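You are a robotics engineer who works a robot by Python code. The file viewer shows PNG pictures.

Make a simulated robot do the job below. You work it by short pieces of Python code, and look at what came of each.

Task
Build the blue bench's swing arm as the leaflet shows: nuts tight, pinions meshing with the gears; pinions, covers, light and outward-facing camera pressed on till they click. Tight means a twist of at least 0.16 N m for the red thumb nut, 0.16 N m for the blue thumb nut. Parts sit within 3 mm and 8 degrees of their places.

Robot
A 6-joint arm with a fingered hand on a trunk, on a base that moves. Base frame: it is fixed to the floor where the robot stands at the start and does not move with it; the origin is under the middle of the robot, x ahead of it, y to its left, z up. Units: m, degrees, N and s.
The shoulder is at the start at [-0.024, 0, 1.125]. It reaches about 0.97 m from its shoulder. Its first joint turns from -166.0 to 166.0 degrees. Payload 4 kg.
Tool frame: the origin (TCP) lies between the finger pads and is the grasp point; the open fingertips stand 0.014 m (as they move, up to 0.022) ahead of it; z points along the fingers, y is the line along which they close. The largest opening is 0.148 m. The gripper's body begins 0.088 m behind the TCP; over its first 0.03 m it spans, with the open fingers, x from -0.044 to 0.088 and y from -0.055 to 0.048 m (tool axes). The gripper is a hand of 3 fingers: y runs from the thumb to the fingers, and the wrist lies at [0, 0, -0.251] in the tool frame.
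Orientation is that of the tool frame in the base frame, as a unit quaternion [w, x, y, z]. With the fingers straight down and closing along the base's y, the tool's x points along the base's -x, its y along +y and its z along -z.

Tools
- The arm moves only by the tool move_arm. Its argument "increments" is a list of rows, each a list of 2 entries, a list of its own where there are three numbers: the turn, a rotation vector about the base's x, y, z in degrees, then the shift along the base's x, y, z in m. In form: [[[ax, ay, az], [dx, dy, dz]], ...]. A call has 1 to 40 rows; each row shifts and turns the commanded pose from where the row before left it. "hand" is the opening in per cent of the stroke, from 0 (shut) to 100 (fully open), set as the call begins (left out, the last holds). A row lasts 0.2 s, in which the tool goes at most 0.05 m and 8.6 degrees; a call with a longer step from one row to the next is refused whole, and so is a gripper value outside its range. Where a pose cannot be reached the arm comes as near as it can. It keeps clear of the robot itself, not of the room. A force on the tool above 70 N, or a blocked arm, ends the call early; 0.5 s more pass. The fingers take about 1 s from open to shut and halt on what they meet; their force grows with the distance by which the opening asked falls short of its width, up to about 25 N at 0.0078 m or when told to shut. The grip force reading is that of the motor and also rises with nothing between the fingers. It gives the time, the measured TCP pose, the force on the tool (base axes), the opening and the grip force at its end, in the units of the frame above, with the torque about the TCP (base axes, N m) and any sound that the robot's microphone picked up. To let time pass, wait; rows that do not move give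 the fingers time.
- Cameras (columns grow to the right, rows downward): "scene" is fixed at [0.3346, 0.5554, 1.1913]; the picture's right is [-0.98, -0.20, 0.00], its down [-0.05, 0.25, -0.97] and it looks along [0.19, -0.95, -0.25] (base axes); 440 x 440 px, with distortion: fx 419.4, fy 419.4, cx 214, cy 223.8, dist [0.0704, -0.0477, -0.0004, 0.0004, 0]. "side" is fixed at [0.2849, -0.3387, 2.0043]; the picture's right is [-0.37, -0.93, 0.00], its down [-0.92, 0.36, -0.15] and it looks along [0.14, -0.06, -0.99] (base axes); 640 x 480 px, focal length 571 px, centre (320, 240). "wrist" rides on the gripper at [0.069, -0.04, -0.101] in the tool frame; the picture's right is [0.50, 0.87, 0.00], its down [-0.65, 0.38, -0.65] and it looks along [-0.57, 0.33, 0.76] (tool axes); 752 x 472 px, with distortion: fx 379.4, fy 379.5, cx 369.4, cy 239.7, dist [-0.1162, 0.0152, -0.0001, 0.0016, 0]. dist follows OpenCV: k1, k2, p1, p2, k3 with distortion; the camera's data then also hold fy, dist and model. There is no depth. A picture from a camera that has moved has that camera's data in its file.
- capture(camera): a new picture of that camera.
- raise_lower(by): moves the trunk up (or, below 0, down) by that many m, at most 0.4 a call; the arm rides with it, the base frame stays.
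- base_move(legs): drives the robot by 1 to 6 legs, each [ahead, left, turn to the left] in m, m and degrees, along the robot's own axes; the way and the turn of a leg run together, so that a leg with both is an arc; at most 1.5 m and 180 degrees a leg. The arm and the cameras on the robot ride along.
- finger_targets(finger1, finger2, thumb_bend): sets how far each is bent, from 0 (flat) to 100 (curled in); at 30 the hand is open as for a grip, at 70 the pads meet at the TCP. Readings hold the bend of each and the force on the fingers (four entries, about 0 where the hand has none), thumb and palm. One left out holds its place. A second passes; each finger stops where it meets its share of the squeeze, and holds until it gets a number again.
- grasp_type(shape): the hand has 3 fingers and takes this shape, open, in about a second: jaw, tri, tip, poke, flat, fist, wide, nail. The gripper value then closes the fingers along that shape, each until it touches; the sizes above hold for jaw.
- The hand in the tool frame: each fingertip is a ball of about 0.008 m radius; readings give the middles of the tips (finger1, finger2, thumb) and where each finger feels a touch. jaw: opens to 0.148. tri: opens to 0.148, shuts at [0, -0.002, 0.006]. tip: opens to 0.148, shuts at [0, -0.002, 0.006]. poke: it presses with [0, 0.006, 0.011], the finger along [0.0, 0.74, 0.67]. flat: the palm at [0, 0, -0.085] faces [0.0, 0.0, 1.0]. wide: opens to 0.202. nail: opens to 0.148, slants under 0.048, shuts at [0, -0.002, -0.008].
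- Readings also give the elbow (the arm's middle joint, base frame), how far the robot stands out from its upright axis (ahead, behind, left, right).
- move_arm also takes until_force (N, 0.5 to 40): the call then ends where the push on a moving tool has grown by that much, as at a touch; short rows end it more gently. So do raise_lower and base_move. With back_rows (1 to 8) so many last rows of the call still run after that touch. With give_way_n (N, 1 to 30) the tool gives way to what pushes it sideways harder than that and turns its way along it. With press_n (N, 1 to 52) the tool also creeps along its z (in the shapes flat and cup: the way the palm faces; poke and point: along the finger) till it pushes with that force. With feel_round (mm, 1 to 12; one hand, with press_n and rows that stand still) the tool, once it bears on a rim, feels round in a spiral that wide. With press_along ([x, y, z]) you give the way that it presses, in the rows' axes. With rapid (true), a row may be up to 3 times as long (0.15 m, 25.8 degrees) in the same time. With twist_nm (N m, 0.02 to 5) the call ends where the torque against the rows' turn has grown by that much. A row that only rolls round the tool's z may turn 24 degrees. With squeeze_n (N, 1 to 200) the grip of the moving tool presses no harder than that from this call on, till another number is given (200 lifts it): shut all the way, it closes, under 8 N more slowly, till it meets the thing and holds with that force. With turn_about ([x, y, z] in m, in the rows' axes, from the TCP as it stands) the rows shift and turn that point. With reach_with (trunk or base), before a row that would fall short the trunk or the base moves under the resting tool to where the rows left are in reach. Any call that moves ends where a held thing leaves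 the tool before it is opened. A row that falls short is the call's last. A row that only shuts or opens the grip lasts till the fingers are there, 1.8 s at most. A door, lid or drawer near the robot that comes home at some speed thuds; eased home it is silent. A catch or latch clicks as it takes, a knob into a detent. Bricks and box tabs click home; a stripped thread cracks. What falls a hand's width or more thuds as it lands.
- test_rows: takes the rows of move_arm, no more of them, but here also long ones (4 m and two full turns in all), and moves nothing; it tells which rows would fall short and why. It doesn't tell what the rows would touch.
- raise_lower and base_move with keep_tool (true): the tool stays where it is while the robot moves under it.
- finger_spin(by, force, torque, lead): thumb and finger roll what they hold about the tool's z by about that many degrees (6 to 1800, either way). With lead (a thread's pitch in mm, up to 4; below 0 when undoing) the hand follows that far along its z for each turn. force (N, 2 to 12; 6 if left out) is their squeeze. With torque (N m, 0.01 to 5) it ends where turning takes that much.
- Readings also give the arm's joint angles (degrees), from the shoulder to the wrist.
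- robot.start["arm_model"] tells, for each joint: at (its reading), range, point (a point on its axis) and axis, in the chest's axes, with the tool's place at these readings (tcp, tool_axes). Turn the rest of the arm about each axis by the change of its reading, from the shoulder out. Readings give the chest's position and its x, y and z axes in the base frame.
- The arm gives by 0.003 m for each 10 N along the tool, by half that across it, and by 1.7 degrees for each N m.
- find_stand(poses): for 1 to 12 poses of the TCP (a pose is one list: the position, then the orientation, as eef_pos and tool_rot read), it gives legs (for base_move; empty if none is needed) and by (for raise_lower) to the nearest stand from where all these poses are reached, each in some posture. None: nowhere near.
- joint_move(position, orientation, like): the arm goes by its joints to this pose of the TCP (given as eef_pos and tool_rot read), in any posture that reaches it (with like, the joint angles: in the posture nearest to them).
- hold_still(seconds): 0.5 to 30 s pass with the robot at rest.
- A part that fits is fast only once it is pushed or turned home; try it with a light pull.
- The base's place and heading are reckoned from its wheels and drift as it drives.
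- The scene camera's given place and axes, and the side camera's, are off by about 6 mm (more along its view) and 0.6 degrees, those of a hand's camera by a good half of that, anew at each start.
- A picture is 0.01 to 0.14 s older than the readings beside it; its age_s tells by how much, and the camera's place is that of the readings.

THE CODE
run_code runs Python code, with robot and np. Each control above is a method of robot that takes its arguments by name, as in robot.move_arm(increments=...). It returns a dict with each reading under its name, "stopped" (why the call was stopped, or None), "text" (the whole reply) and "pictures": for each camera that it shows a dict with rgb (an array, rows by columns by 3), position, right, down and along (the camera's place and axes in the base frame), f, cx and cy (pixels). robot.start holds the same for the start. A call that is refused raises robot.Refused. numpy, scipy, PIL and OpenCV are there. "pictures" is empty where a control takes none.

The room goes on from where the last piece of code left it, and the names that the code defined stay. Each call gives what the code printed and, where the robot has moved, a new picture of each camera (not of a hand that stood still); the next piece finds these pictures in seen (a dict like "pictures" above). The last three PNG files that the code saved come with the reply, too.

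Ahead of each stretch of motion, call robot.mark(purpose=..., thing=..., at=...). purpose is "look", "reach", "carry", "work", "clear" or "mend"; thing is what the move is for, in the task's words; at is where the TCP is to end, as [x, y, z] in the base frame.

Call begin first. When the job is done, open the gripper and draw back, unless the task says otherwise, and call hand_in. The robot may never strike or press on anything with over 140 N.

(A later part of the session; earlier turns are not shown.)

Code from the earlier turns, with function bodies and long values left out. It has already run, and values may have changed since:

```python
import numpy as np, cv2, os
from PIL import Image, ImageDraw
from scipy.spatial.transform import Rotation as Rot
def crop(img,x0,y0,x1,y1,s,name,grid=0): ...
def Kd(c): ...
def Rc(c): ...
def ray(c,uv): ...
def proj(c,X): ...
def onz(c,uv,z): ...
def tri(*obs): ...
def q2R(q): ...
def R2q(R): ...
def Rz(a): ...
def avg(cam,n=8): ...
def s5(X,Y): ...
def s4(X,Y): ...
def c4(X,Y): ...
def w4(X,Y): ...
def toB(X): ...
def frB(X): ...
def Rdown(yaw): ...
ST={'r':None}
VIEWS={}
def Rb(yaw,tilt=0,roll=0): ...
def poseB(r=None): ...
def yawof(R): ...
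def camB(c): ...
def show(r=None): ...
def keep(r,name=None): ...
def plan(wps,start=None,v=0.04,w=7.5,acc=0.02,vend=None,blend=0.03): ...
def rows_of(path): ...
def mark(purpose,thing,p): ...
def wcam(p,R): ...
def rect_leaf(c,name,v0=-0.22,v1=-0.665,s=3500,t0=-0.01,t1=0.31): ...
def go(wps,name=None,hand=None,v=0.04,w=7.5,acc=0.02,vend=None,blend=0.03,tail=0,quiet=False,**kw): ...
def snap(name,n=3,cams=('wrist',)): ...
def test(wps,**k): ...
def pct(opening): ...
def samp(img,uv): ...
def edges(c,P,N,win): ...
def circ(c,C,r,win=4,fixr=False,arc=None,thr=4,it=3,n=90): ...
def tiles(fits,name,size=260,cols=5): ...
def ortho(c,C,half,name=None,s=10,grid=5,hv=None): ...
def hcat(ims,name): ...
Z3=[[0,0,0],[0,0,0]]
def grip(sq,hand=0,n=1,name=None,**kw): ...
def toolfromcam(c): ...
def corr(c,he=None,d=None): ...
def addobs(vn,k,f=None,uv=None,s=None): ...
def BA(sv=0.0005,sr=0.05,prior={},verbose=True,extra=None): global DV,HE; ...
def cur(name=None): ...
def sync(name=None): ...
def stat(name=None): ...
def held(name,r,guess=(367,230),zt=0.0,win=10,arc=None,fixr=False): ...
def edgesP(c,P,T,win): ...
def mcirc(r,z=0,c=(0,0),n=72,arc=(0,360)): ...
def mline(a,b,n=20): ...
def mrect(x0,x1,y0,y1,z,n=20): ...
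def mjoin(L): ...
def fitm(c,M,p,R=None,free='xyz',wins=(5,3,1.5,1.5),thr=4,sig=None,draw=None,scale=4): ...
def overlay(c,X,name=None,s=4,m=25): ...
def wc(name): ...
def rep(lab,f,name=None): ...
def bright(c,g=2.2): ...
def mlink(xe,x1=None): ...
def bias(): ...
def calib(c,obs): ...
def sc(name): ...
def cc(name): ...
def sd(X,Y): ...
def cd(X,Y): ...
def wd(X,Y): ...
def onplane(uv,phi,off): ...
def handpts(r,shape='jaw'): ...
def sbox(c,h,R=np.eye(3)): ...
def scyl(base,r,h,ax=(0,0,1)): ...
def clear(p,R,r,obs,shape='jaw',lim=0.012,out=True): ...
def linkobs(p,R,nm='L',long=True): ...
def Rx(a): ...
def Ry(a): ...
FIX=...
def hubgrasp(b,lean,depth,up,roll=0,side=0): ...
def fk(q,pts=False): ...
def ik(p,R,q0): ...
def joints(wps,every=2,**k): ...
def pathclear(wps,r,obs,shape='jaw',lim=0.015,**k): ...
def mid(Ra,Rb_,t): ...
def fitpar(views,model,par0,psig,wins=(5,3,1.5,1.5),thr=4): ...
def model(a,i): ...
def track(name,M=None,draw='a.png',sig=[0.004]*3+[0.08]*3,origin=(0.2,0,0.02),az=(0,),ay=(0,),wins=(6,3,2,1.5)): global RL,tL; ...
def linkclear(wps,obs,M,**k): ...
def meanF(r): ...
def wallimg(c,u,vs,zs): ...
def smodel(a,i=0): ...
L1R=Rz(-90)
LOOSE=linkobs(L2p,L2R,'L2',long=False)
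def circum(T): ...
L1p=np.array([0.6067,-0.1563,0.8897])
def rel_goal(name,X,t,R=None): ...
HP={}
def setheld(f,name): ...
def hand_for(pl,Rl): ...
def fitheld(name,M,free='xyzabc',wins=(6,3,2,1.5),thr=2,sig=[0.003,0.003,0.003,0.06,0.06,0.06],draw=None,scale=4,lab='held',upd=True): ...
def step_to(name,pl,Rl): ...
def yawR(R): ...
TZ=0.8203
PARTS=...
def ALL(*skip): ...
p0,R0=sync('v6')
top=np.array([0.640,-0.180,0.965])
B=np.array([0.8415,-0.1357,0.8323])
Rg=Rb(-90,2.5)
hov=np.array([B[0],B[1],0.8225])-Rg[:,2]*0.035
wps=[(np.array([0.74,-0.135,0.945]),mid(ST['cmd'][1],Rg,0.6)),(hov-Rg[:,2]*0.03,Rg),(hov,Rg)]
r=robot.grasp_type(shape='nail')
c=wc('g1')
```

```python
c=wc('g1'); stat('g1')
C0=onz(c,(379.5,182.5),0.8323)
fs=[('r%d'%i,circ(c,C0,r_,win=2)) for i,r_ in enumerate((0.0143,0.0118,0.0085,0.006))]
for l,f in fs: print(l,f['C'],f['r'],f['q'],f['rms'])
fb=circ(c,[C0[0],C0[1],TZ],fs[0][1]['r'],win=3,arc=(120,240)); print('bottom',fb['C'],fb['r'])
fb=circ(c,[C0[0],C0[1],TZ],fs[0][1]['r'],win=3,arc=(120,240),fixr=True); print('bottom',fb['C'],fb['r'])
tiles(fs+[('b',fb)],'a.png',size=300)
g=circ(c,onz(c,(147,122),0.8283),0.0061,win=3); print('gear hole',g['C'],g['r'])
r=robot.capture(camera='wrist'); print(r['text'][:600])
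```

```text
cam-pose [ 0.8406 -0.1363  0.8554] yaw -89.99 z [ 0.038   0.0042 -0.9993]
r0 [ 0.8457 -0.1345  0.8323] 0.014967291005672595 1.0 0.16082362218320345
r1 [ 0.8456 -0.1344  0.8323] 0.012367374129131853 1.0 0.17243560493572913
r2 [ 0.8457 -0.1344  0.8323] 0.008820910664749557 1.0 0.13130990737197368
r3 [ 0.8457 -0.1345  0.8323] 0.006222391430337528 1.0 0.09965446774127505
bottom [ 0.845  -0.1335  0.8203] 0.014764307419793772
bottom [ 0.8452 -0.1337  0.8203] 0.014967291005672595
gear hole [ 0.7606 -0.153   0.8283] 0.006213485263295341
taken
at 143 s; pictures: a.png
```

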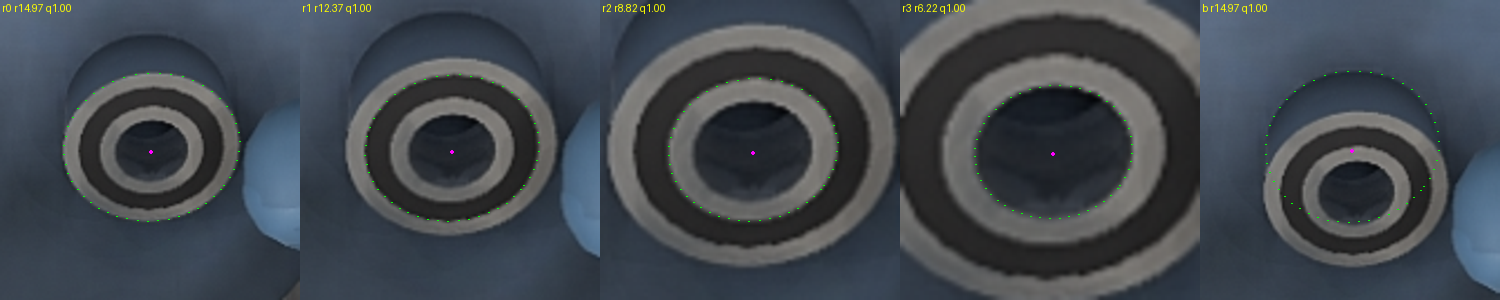

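```python
def press(n,rows=3,name=None,quiet=False,**kw):
    R=ST['cmd'][1]
    r=robot.move_arm(increments=[Z3]*rows,press_n=n,**kw); keep(r)
    if not quiet: show(r)
    if name: snap(name)
    ST['cmd']=(cur(name)[0],R); return r
def descend(name,X,zt,t=(0,0,0),R=None,lead=0.4,**kw):
    "bring the tool point t over X (as seen in that picture), TCP to height zt"
    p0,R0=cur(name); pc,Rc_=ST['cmd']; R1=R0 if R is None else R
    g=np.array([X[0],X[1],0])-R1@np.array(t,float); g[2]=zt; d=g-p0
    Rn=Rc_ if R is None else (R@R0.T)@Rc_
    return [(pc+d*[1,1,lead],Rn),(pc+d,Rn)]
X=fs[0][1]['C']
wps=descend('g1',X,0.8250,t=(0,-0.0005,-0.008))
pathclear(wps,0.029,ALL('brg2'),'nail',lim=0.025)
go(wps,v=0.015,acc=0.008,blend=0.008)
press(3,3,'g2')
crop(VIEWS['g2']['wrist']['rgb'],180,60,560,380,3,'a.png')
```

```text
path bench thtip 4.9 [ 0.846 -0.134  0.827]
   path wall wrist 14.2 [ 0.846 -0.134  0.838]
   path gearB thdist 14.7 [ 0.846 -0.134  0.827]
t 144.5 p [ 0.8455 -0.1369  0.8264] yaw -90.0 z [ 0.04   0.003 -0.999] F [ 0.5 -0.3 -0.5] M [ 0.02 -0.    0.  ] open 0.0411 gf 0.0 stop None
   ff [0.0, 0.0, 0.0, 0.0, 0.0, 0.0] tips [[0.0249, 0.0138, -0.0078], [-0.0256, 0.0139, -0.0091], [0.0001, -0.0289, -0.0078]] q [9.6, 50.5, 0.0, 76.5, 2.6, 43.4, -11.3]
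   > joints allow a turn about the tool's z of: [180.0, -160.0]
   read-cmd mm [-0.3 -3.1 -0.7]
t 145.4 p [ 0.8447 -0.1354  0.823 ] yaw -90.0 z [ 0.04   0.003 -0.999] F [-0.2 -0.2  0.2] M [ 0.    0.01 -0.01] open 0.0411 gf 0.1 stop None
   ff [0.1, 0.0, 0.0, 0.1, 0.0, 0.0] tips [[0.0249, 0.0138, -0.0078], [-0.0256, 0.0139, -0.0091], [0.0001, -0.0289, -0.0078]] q [9.6, 50.8, 0.0, 76.5, 2.6, 43.1, -11.3]
   > mean force: [-0.11, -0.07, 0.17]
   > joints allow a turn about the tool's z of: [180.0, -160.0]
at 145 s; pictures: scene, wrist, side, a.png
```

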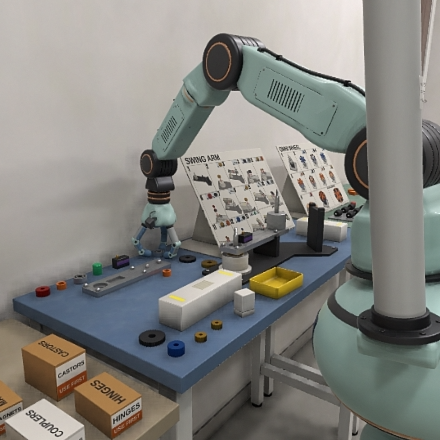

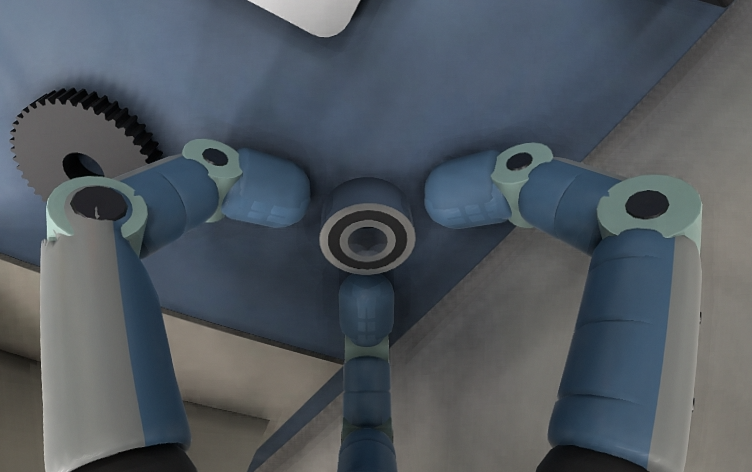

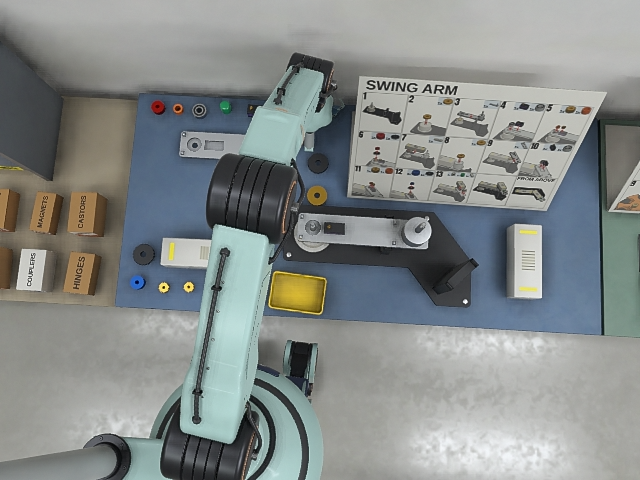

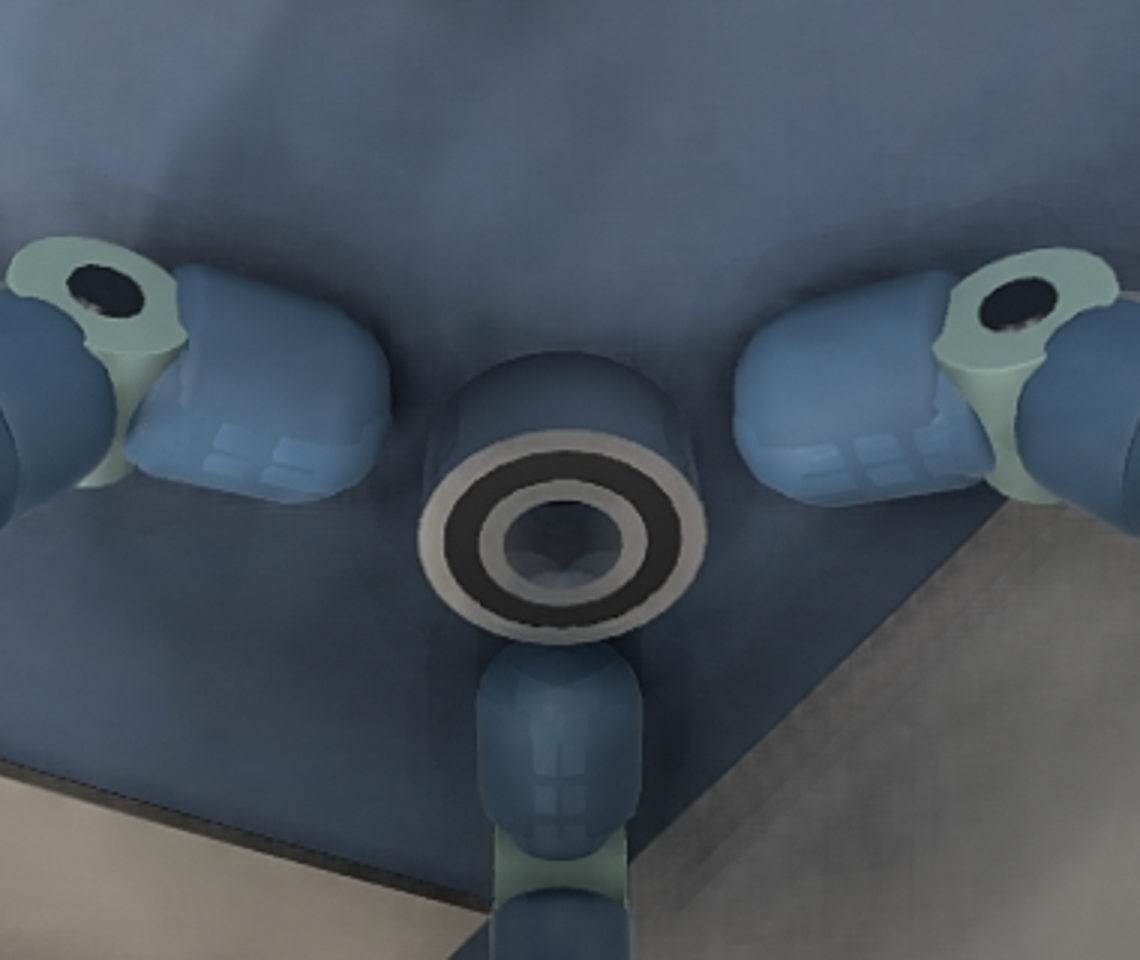

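```python
c=wc('g2'); stat('g2')
MB=mjoin([mcirc(0.015,n=48),mcirc(0.0124,n=48),mcirc(0.00883,n=36),mcirc(0.00623,n=36)])
f=fitm(c,MB,[0.8457,-0.1345,0.8323],free='xyz',wins=(4,2,1.5,1.5),draw='a.png',scale=8); rep('brg',f,'g2')
for h in(0.012,0.013,0.014,0.015):
    fb=circ(c,f['p']-[0,0,h],0.015,win=3,arc=(130,230),fixr=True); print(h,(fb['C']-f['p'])*1000,fb['q'])
```

```text
cam-pose [ 0.8457 -0.1359  0.824 ] yaw -89.91 z [ 0.0397  0.0038 -0.9992]
   brg p [ 0.8457 -0.1339  0.8336] yaw 0.00 n [0. 0. 1.] q 0.25 rms 0.36 tool mm [ 2.02  0.47 -9.57]
0.012 [ -0.8483  -1.6273 -12.    ] 1.0
0.013 [  0.3892  -0.0532 -13.    ] 0.32222222222222224
0.014 [  0.3609  -0.8288 -14.    ] 0.37777777777777777
0.015 [  1.0644   0.248  -15.    ] 0.25555555555555554
at 145 s; pictures: a.png
```

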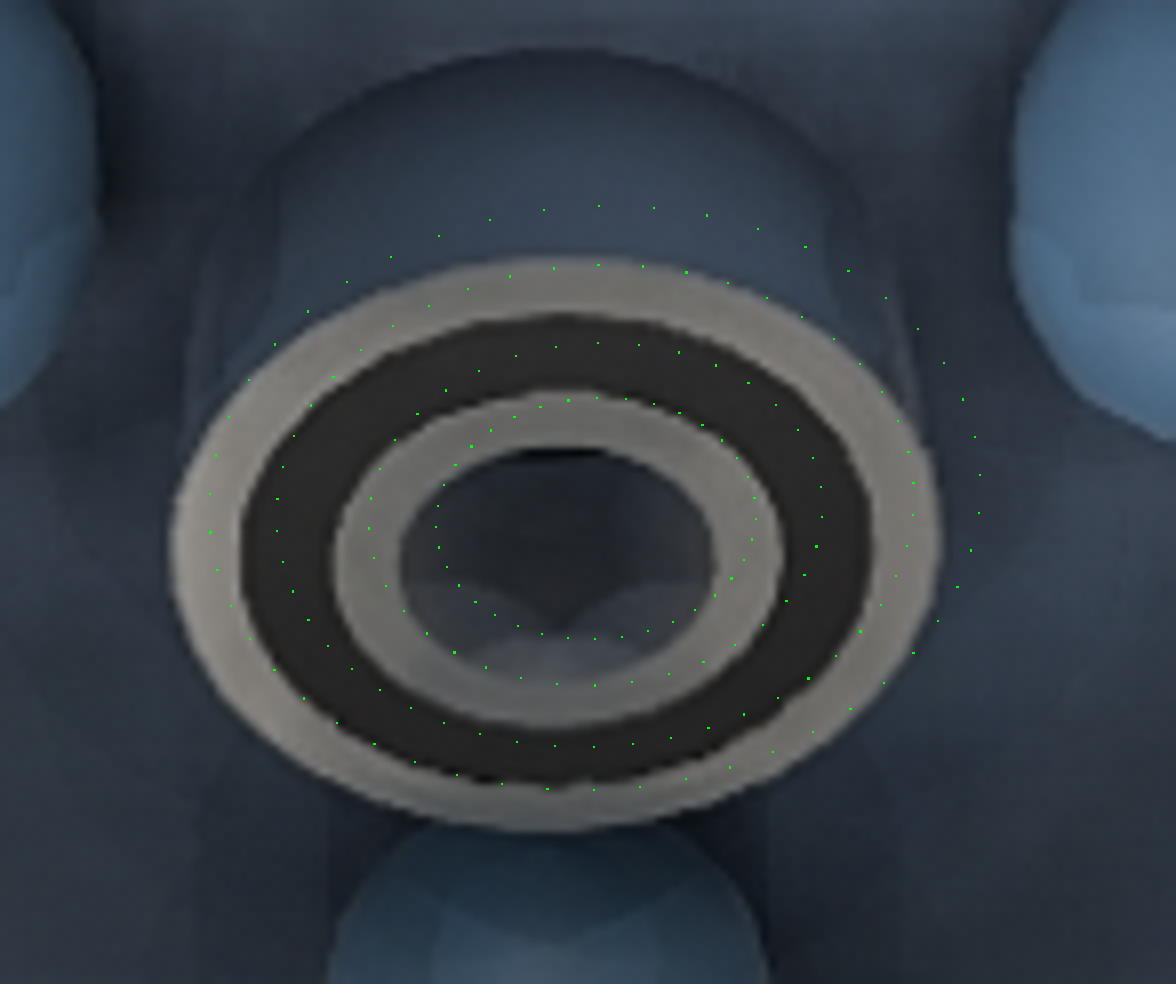

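```python
def score(c,M,p,R):
    P,T=M; X=P@R.T+p; uv=proj(c,X); t=proj(c,X+1e-4*T@R.T)-uv; t/=np.linalg.norm(t,axis=1,keepdims=True); n=np.c_[-t[:,1],t[:,0]]
    if '_b' not in c or c['_b'][0] is not c['rgb']: c['_b']=(c['rgb'],cv2.GaussianBlur(c['rgb'].astype(np.float32),(0,0),0.8))
    im=c['_b'][1]; f=lambda q:cv2.remap(im,q[:,0].astype(np.float32)[None],q[:,1].astype(np.float32)[None],cv2.INTER_LINEAR)[0]
    return np.sqrt(np.linalg.norm(f(uv+n)-f(uv-n),axis=1)).mean()
def fitg(c,M,p,R=None,rng=0.005,st=0.0005,dz=(0,),**k):
    R=np.eye(3) if R is None else R; g=np.arange(-rng,rng+1e-9,st)
    best=max(((score(c,M,np.array(p)+[a,b,z],R),a,b,z) for a in g for b in g for z in dz))
    k.setdefault('wins',(2,1.5,1.5)); return fitm(c,M,np.array(p)+best[1:],R,**k)
def fitheld(name,M,free='xyzabc',thr=2,sig=[0.003,0.003,0.003,0.06,0.06,0.06],draw=None,scale=4,lab='held',upd=True,rng=0.003,c=None,**k):
    p,R=cur(name); f=fitg(c or wc(name),M,p+R@HP['t'],R@HP['R'],rng=rng,free=free,thr=thr,sig=sig[:len(free)] if sig else None,draw=draw,scale=scale,**k); rep(lab,f,name)
    if upd: setheld(f,name)
    return f
f=fitg(c,MB,[0.8457,-0.1345,0.8323],free='xyz',draw='a.png',scale=8); rep('brg',f,'g2'); setheld(f,'g2')
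for h in(0.012,0.013,0.014,0.015):
    fb=circ(c,f['p']-[0,0,h],0.015,win=3,arc=(130,230),fixr=True); print(h,(fb['C']-f['p'])*1000,fb['q'])
```

```text
brg p [ 0.8453 -0.1362  0.8342] yaw 0.00 n [0. 0. 1.] q 1.00 rms 0.16 tool mm [ -0.31   0.06 -10.17]
0.012 [ -0.6193   0.9935 -12.    ] 1.0
0.013 [ -0.2936   0.4748 -13.    ] 1.0
0.014 [  0.0334  -0.0432 -14.    ] 1.0
0.015 [  0.3618  -0.5636 -15.    ] 1.0
at 145 s; pictures: a.png
```

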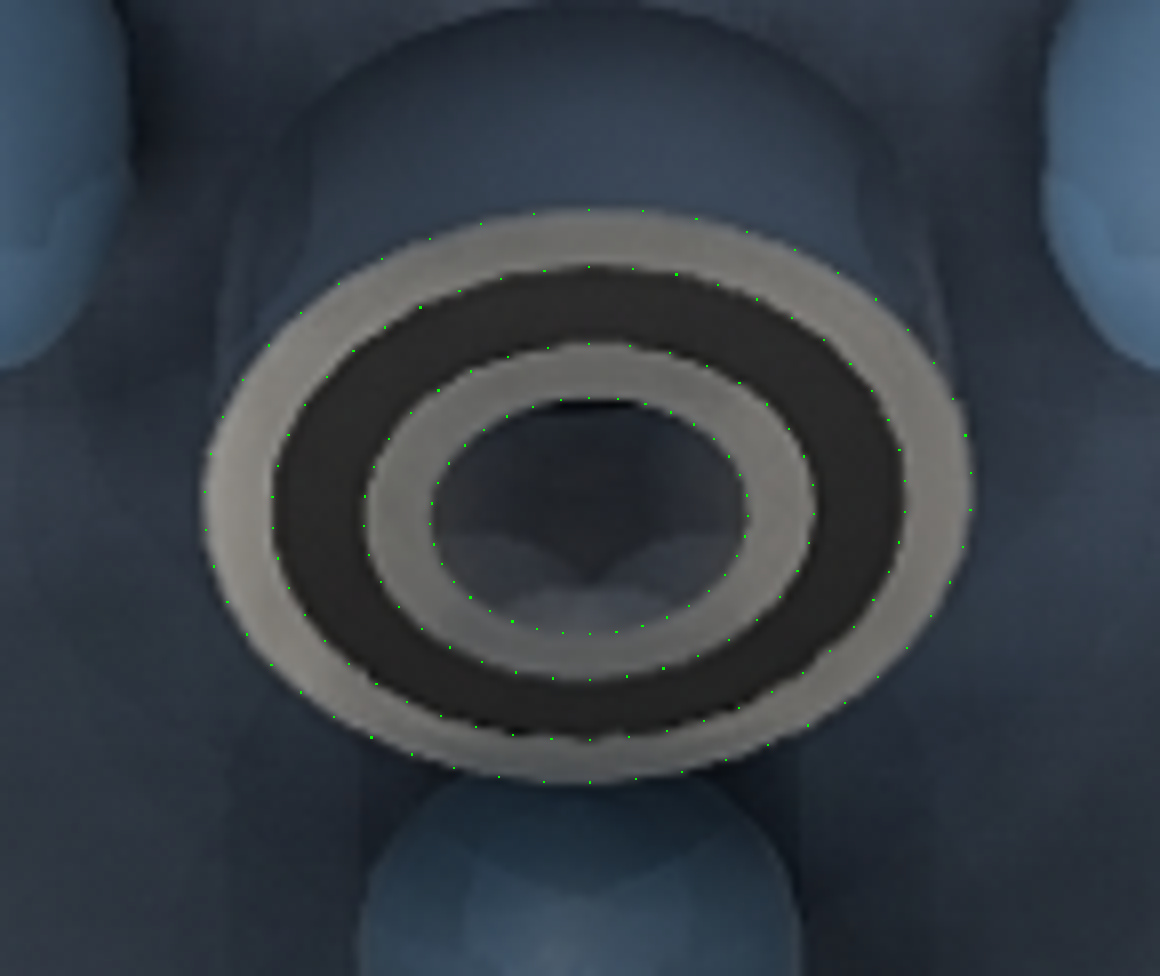

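```python
pc,Rc_=ST['cmd']
go([(pc+[0,0,-0.0025],None)],v=0.003,quiet=True)
grip(7,hand=0,n=1,name='g3')
fitheld('g3',MB)
mark('carry','bearing',[0.6067,-0.1563,0.893])
go([(ST['cmd'][0]+[-0.002,0,0.024],None)],'g4',v=0.008,acc=0.008)
f=fitheld('g4',MB,draw='a.png',scale=8)
```

```text
t 147.4 p [ 0.8443 -0.1361  0.8203] yaw -90.0 z [ 0.04   0.003 -0.999] F [ 0.5 -0.6  0.2] M [ 0.02 -0.    0.03] open 0.0267 gf 6.6 stop None
   ff [4.7, 4.4, 0.0, 0.1, 4.0, 0.0] tips [[0.0164, 0.0098, -0.0096], [-0.0173, 0.0101, -0.0086], [-0.0003, -0.0217, -0.0092]] q [9.6, 51.1, 0.0, 76.4, 2.7, 42.9, -11.3]
   > mean force: [-0.11, -0.01, 0.62]
   > touch: [[0.0121, 0.0067, -0.0089], [-0.0116, 0.0076, -0.0091], [0.0004, -0.0148, -0.0082]]
   > joints allow a turn about the tool's z of: [180.0, -160.0]
   held p [ 0.8454 -0.1352  0.8337] yaw 0.02 n [-0.015  0.004  1.   ] q 0.98 rms 0.17 tool mm [ -0.26  -0.32 -13.51]
t 148.6 p [ 0.8427 -0.1367  0.845 ] yaw -90.0 z [ 0.04   0.003 -0.999] F [-0.2 -0.8  0.4] M [ 0.   -0.01 -0.02] open 0.0261 gf 7.3 stop None
   ff [4.9, 4.6, 0.0, 0.1, 3.8, 0.0] tips [[0.0168, 0.01, -0.0085], [-0.0173, 0.0101, -0.0086], [-0.0003, -0.0217, -0.0092]] q [9.7, 48.3, 0.0, 77.4, 2.6, 44.7, -11.4]
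   > touch: [[0.0126, 0.0071, -0.0091], [-0.0123, 0.0061, -0.0097], [0.0005, -0.015, -0.0093]]
   > joints allow a turn about the tool's z of: [180.0, -160.0]
   read-cmd mm [-1.  -0.8 -0.5]
   held p [ 0.8438 -0.1361  0.8589] yaw 0.06 n [-0.02  -0.003  1.   ] q 0.98 rms 0.16 tool mm [ -0.26  -0.28 -13.62]
at 149 s; pictures: scene, wrist, side, a.png
```

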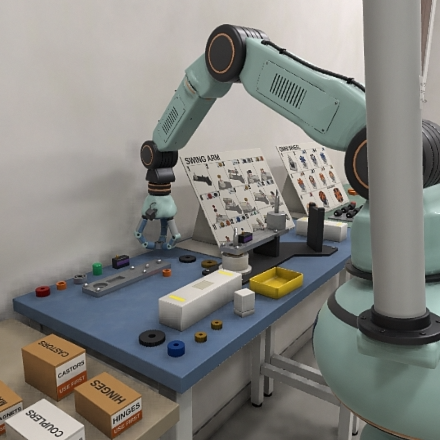

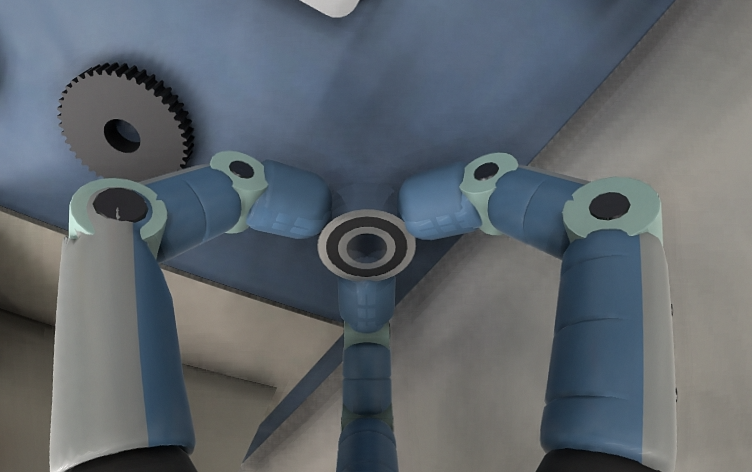

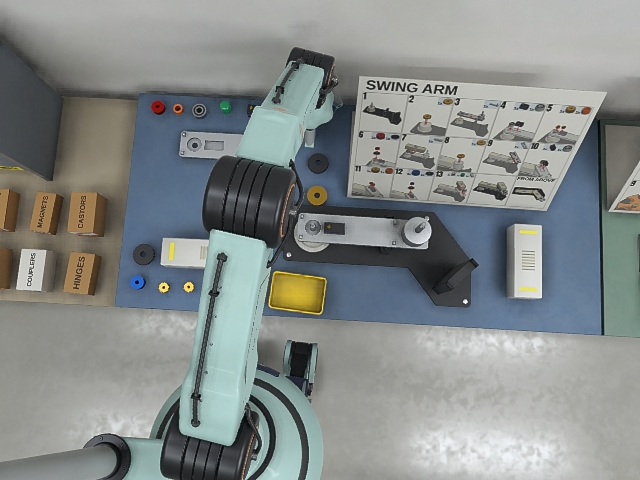

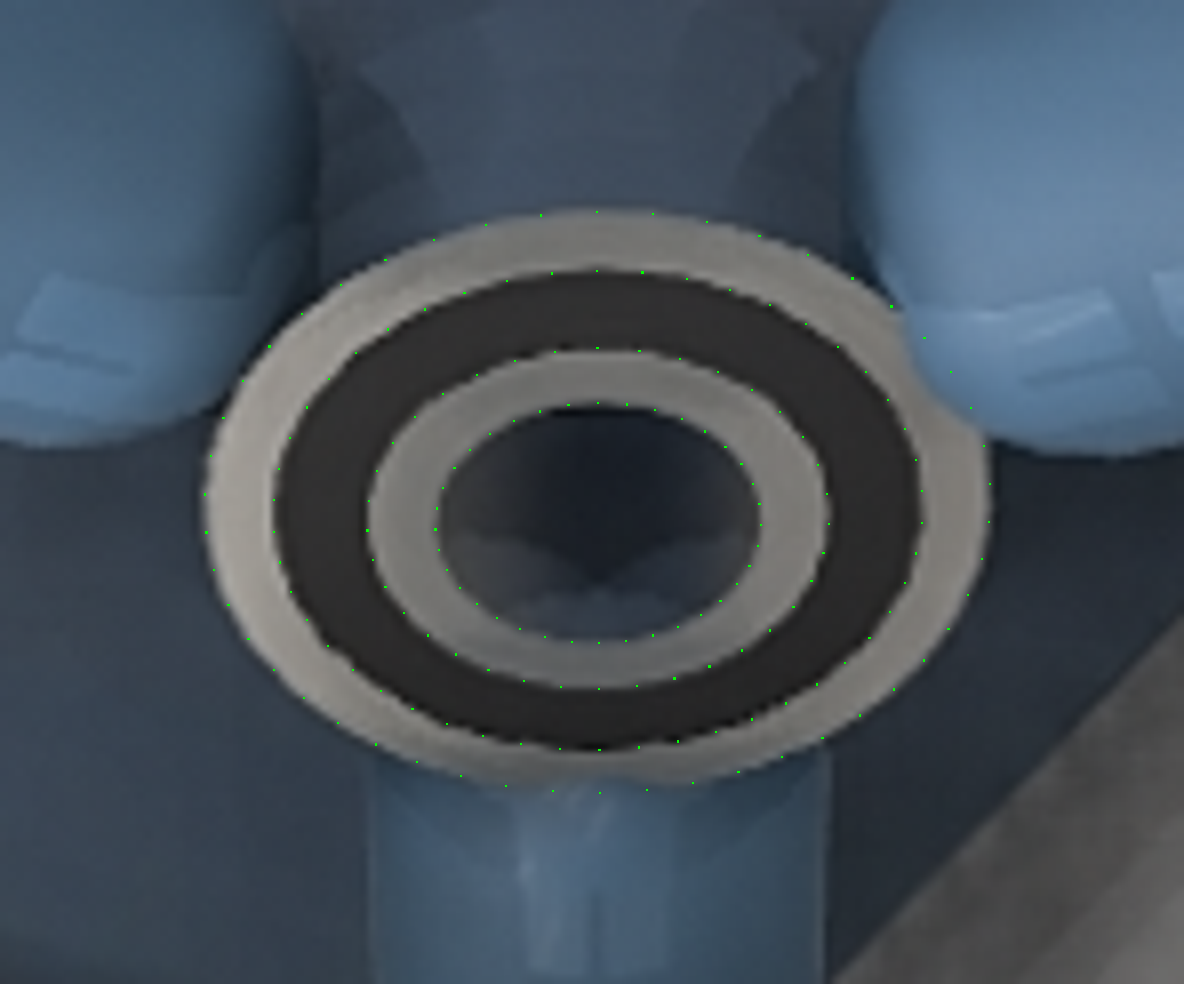

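```python
def level_pose(pl,yaw):
    "hand pose with that yaw that holds the round part level with its top centre at pl"
    n=HP['R'][:,2]; R0=Rb(yaw); a=R0@n; ax=np.cross(a,[0,0,1.]); R=Rot.from_rotvec(ax/np.linalg.norm(ax)*np.arcsin(np.linalg.norm(ax))).as_matrix()@R0
    return np.array(pl)-R@HP['t'],R
SH1=np.array([0.6067,-0.1563,0.9315])
pg,Rg=level_pose(SH1+[0,0,0.024],-60); print(pg,Rg[:,2])
pc,Rc_=ST['cmd']
wps=[(pc+[-0.02,0.0,0.05],None),(np.array([0.70,-0.14,0.965]),mid(Rc_,Rg,0.6)),(pg+[0,0,0.018],Rg),(pg,Rg)]
pathclear(wps,0.021,ALL('brg2'),'nail',lim=0.03)
clear(pg+[0,0,-0.049],Rg,0.026,ALL(),'nail',lim=0.02);
```

```text
[ 0.607  -0.1558  0.9419] [ 0.017   0.0113 -0.9998]
   path sh1 f1tip 15.5 [ 0.607 -0.156  0.942]
   path wall wrist 16.3 [ 0.844 -0.136  0.846]
   path bench thtip 24.3 [ 0.844 -0.136  0.846]
   path leaf wrist 28.0 [ 0.844 -0.136  0.846]
   path gearB thdist 29.7 [ 0.844 -0.136  0.846]
   clr L1plate:thtip 2.4 servo1:thtip 7.4 sh1:f1tip 11.7 servo1s:thtip 19.4
at 149 s; pictures: none, as the robot has not moved
```

```python
go(wps,'g5',v=0.04,acc=0.015,blend=0.04)
f=fitheld('g5',MB)
MLp=mjoin([mline((-0.024,0.028,0),(0.14,0.028,0),50),mline((-0.024,-0.028,0),(0.14,-0.028,0),50),mline((-0.030,-0.021,0),(-0.030,0.021,0),16),mcirc(0.0154,n=48)])
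fl=fitg(wc('g5'),MLp,L1p,L1R,rng=0.004,free='xyzc',draw='a.png',scale=3,thr=3); rep('link',fl)
print('bearing bottom - link axis mm',(f['p']-0.014*f['R'][:,2]-fl['p'])*1000)
```

```text
t 151.1 p [ 0.6066 -0.1555  0.94  ] yaw -59.7 z [ 0.012  0.013 -1.   ] F [ 0.2 -0.2 -0.3] M [0.03 0.01 0.01] open 0.0261 gf 6.9 stop None
   ff [4.8, 4.7, 0.0, 0.1, 3.6, 0.0] tips [[0.0168, 0.01, -0.0085], [-0.0173, 0.0101, -0.0086], [-0.0003, -0.0217, -0.0092]] q [19.0, 13.9, 0.0, 125.9, 6.1, 32.7, -54.2]
   > touch: [[0.0124, 0.0071, -0.0089], [-0.0116, 0.007, -0.0088], [-0.0002, -0.0149, -0.0091]]
   > joints allow a turn about the tool's z of: [220.0, -120.0]
   read-cmd mm [-0.4  0.2 -1.9]
   held p [ 0.607  -0.1552  0.9541] yaw 30.25 n [ 0.006 -0.003  1.   ] q 0.98 rms 0.16 tool mm [ -0.35  -0.22 -13.65]
   link p [ 0.6079 -0.1551  0.8909] yaw -90.15 n [0. 0. 1.] q 0.66 rms 0.34
bearing bottom - link axis mm [-0.9671 -0.081  49.1494]
at 151 s; pictures: scene, wrist, side, a.png
```

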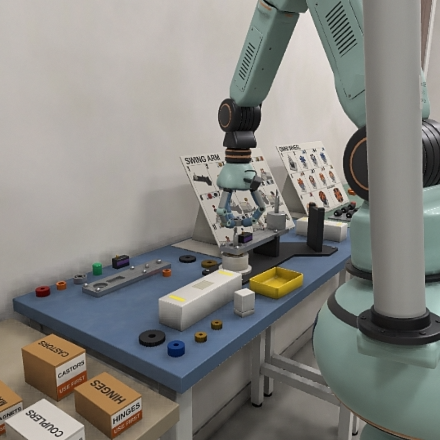

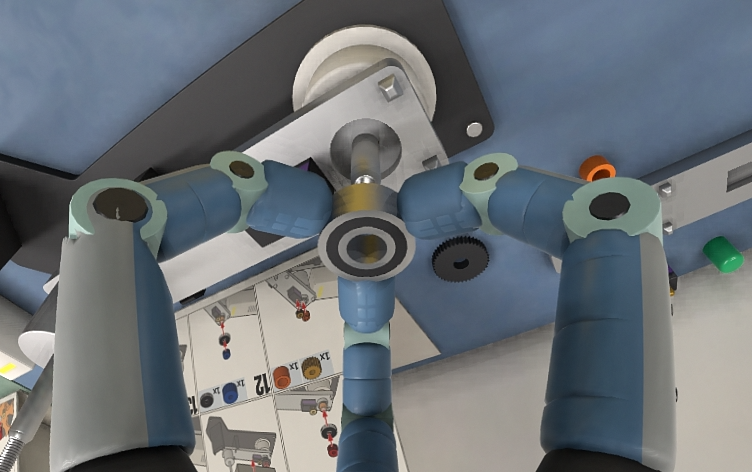

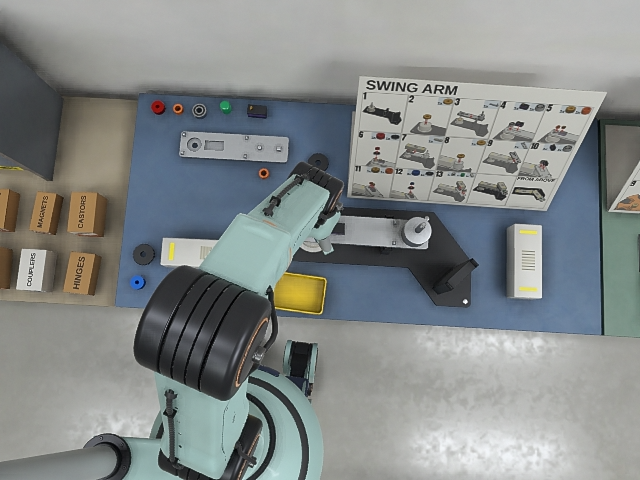

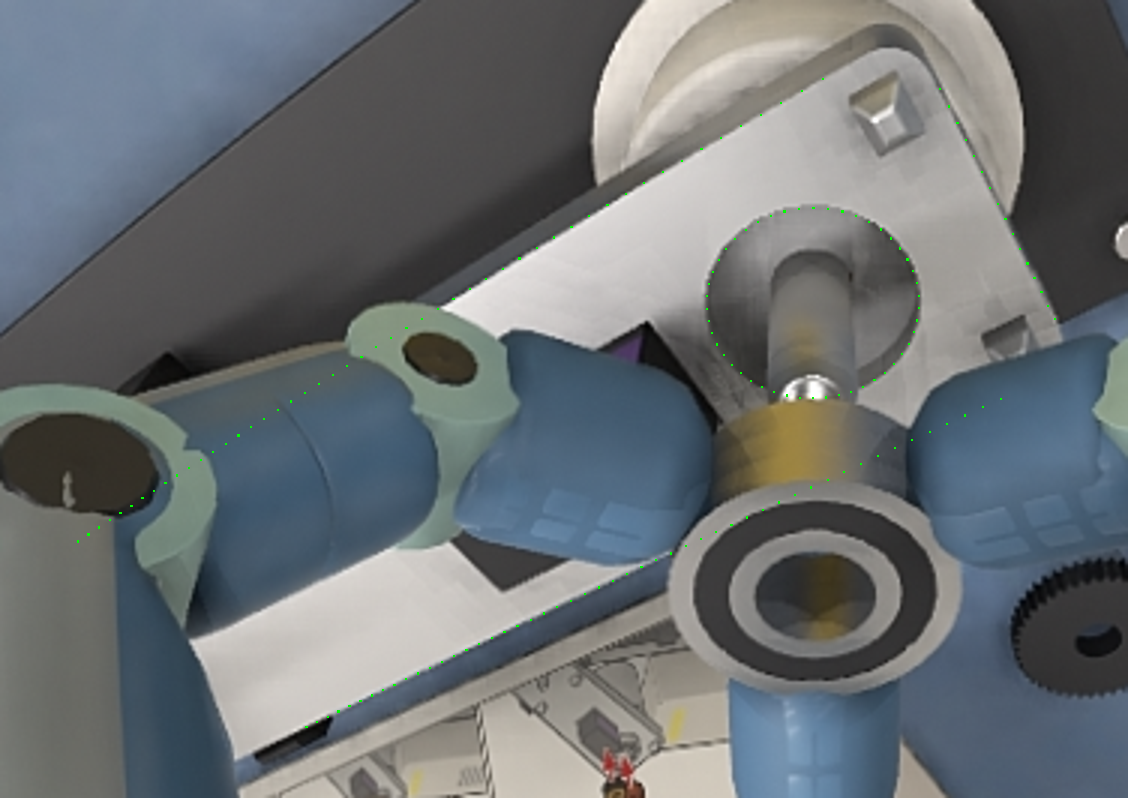

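```python
pc,Rc_=ST['cmd']; d=-(f['p']-0.014*f['R'][:,2]-fl['p'])
go([(pc+[d[0],d[1],-0.006],None),(pc+[d[0],d[1],-0.022],None)],'g6',v=0.008,acc=0.006,blend=0.004,until_force=4)
f=fitheld('g6',MB)
fl=fitg(wc('g6'),MLp,L1p,L1R,rng=0.004,free='xyzc',draw='a.png',scale=3,thr=3); rep('link',fl)
print('bearing bottom - link axis mm',(f['p']-0.014*f['R'][:,2]-fl['p'])*1000)
```

```text
t 152.4 p [ 0.609  -0.1549  0.9189] yaw -59.8 z [ 0.012  0.011 -1.   ] F [ 0.7 -0.6 -1.2] M [-0.02 -0.02  0.03] open 0.0261 gf 7.5 stop None
   ff [4.3, 4.1, 0.1, 0.1, 4.2, 0.1] tips [[0.0174, 0.0102, -0.0093], [-0.017, 0.0087, -0.0087], [-0.0003, -0.0217, -0.0092]] q [18.8, 17.0, 0.0, 126.2, 6.6, 29.4, -54.6]
   > touch: [[0.0119, 0.0074, -0.0091], [-0.0119, 0.0073, -0.0086], [0.0007, -0.0154, -0.0086]]
   > joints allow a turn about the tool's z of: [220.0, -110.0]
   read-cmd mm [ 1.   0.8 -1. ]
   held p [ 0.6083 -0.156   0.9325] yaw 30.20 n [ 0.019 -0.004  1.   ] q 0.96 rms 0.16 tool mm [ -0.63  -0.27 -13.6 ]
   link p [ 0.608  -0.1556  0.89  ] yaw -89.82 n [0. 0. 1.] q 0.55 rms 0.29
bearing bottom - link axis mm [ 0.0212 -0.3293 28.5915]
at 152 s; pictures: scene, wrist, side, a.png
```

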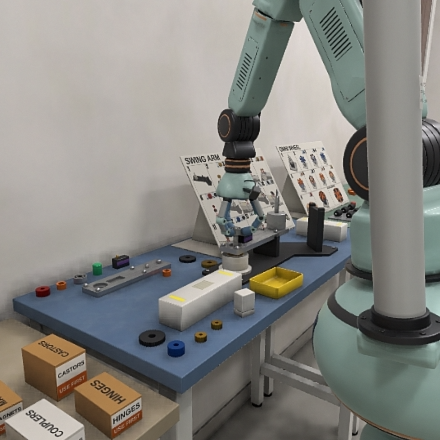

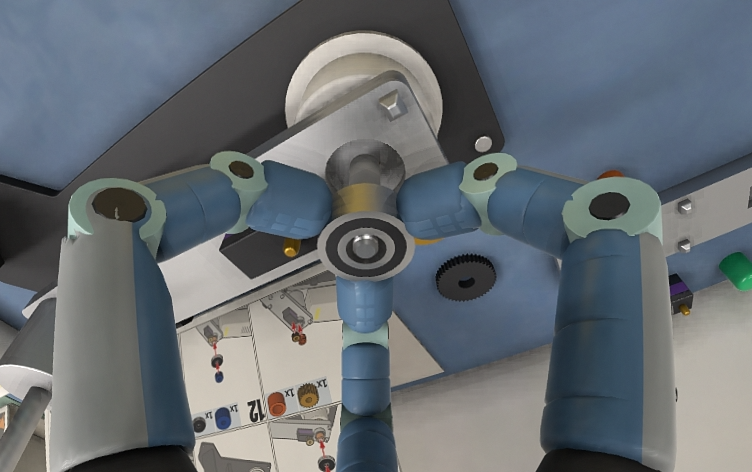

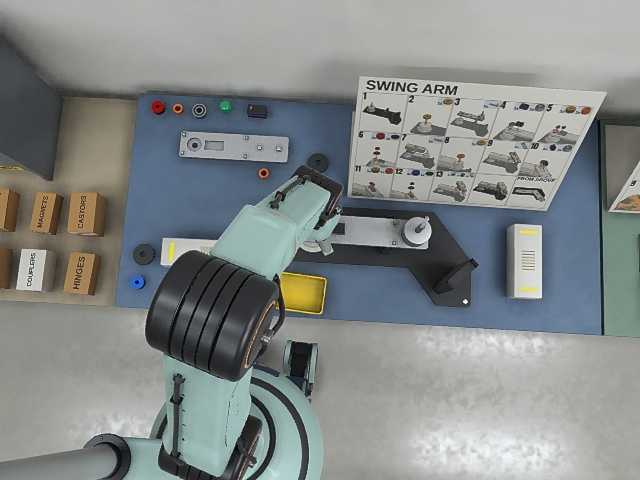

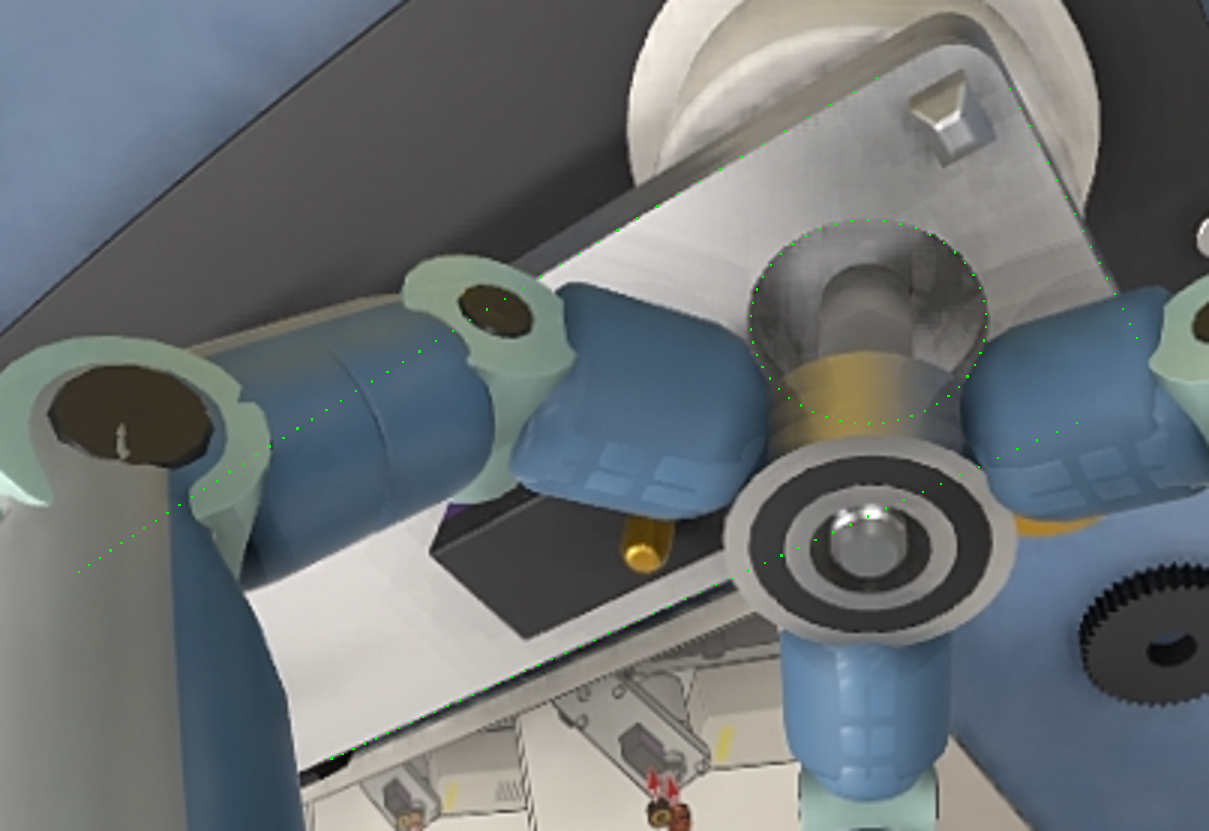

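```python
pc,Rc_=ST['cmd']
go([(pc+[0,0.0002,-0.0275],None)],'g7',v=0.005,acc=0.004,until_force=4,tail=2)
f=fitheld('g7',MB)
fl=fitg(wc('g7'),MLp,L1p,L1R,rng=0.004,free='xyzc',draw='a.png',scale=3,thr=3); rep('link',fl)
print('bearing bottom - link axis mm',(f['p']-0.014*f['R'][:,2]-fl['p'])*1000)
```

```text
t 154.4 p [ 0.6075 -0.1562  0.8905] yaw -59.8 z [ 0.012  0.011 -1.   ] F [ 0.4 -0.1 -1.3] M [-0.03 -0.03 -0.02] open 0.0262 gf 6.9 stop None
   ff [4.9, 4.6, 0.0, 0.1, 4.4, 0.1] tips [[0.0174, 0.0102, -0.0093], [-0.017, 0.0092, -0.0093], [-0.0003, -0.0217, -0.0092]] q [18.7, 20.8, 0.0, 126.7, 7.6, 25.0, -55.5]
   > mean force: [-0.14, 0.26, -0.66]
   > touch: [[0.0123, 0.0066, -0.0091], [-0.0122, 0.007, -0.0096], [-0.0003, -0.0147, -0.0093]]
   > joints allow a turn about the tool's z of: [230.0, -110.0]
   read-cmd mm [-0.5 -0.7 -1.9]
   held p [ 0.6073 -0.1563  0.905 ] yaw 30.11 n [ 0.018 -0.004  1.   ] q 0.87 rms 0.23 tool mm [ -0.46  -0.45 -13.74]
   link p [ 0.6075 -0.1524  0.8905] yaw -90.12 n [0. 0. 1.] q 0.42 rms 0.28
bearing bottom - link axis mm [-0.4685 -3.8695  0.5013]
at 154 s; pictures: scene, wrist, side, a.png
```

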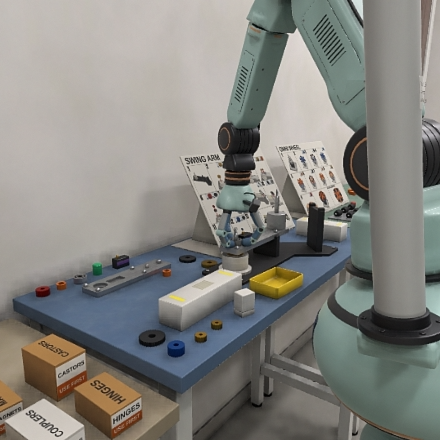

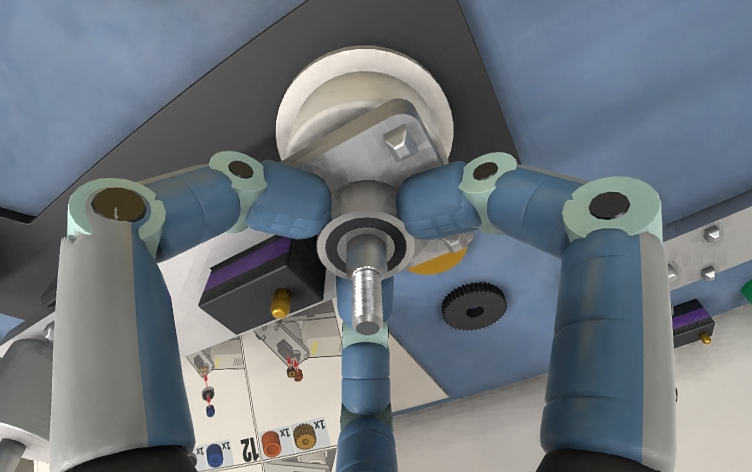

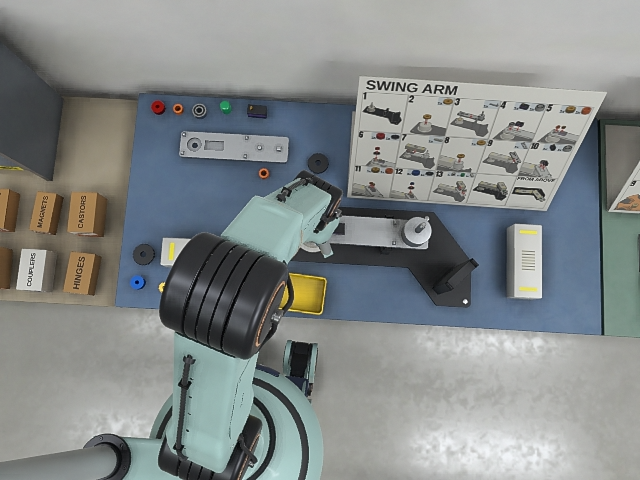

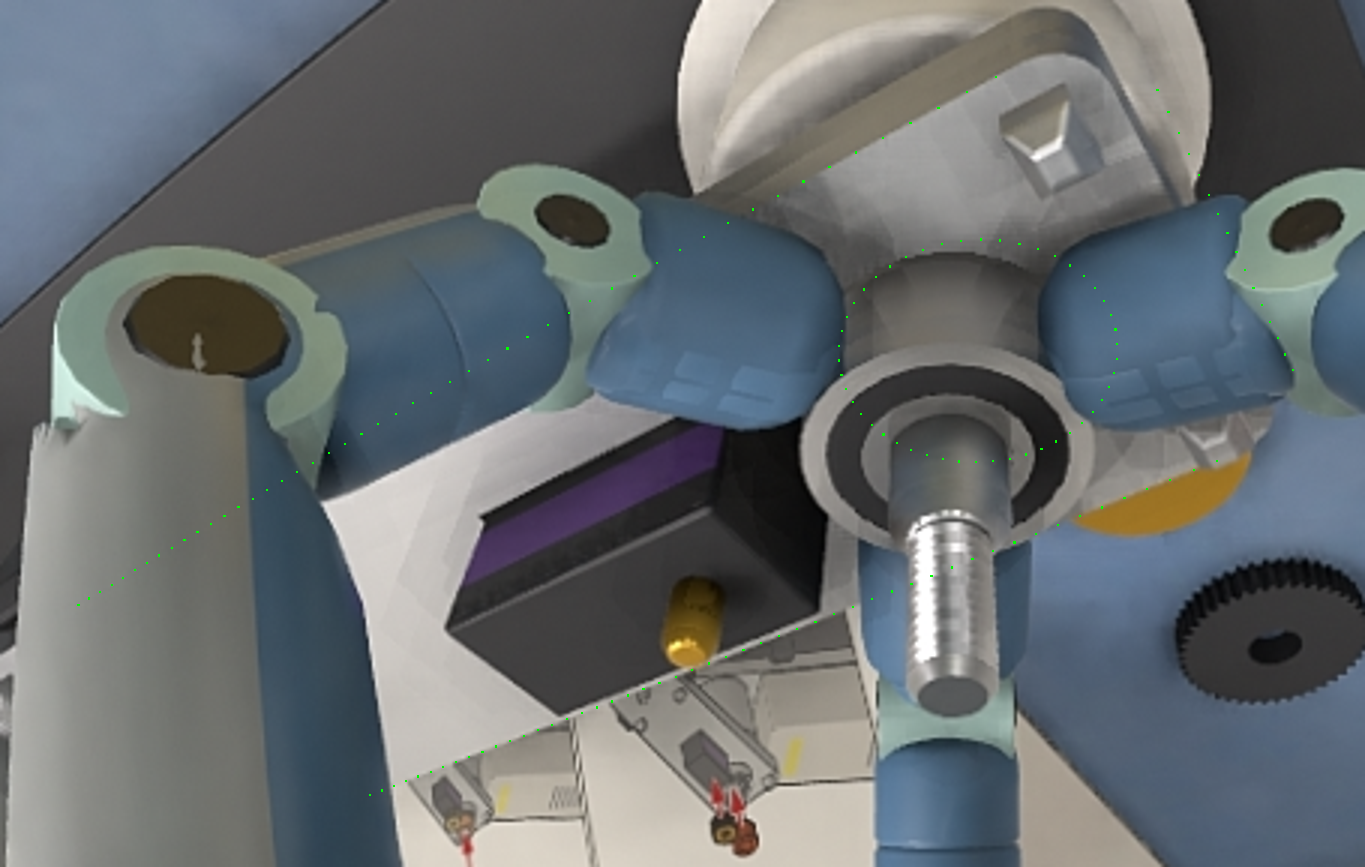

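```python
mark('clear','bearing',[0.6067,-0.1563,0.95])
grip(7,hand=pct(0.037),n=1,name='g8')
c=wc('g8')
MB2=mjoin([mcirc(0.015,n=48),mcirc(0.0124,n=48),mcirc(0.00883,n=36)])
f=fitg(c,MB2,[0.6073,-0.1563,0.898],rng=0.003,dz=(-0.002,0,0.002,0.004,0.006),free='xyz',draw='a.png',scale=6); rep('brg',f,'g8')
print([k for k in VIEWS if 'side' in VIEWS[k]])
```

```text
t 155.7 p [ 0.6075 -0.1562  0.8907] yaw -59.8 z [ 0.012  0.011 -1.   ] F [ 0.2  0.4 -0.5] M [-0.01 -0.02  0.  ] open 0.0366 gf 0.0 stop None
   ff [0.1, 0.0, 0.0, 0.0, 0.0, 0.1] tips [[0.0231, 0.0134, -0.0089], [-0.0233, 0.0129, -0.0084], [0.0006, -0.026, -0.0079]] q [18.7, 20.8, 0.0, 126.7, 7.6, 25.1, -55.5]
   > mean force: [0.18, 0.22, -0.23]
   > joints allow a turn about the tool's z of: [230.0, -110.0]
   brg p [ 0.6072 -0.1559  0.8983] yaw 0.00 n [0. 0. 1.] q 0.84 rms 0.19 tool mm [ 0.03 -0.47 -6.93]
['b0', 'w1f', 'w1h', 'd1', 'h1', 'h6', 'h9', 'h10', 'h11f', 'h14f', 'h15f', 'v6']
at 156 s; pictures: scene, wrist, side, a.png
```

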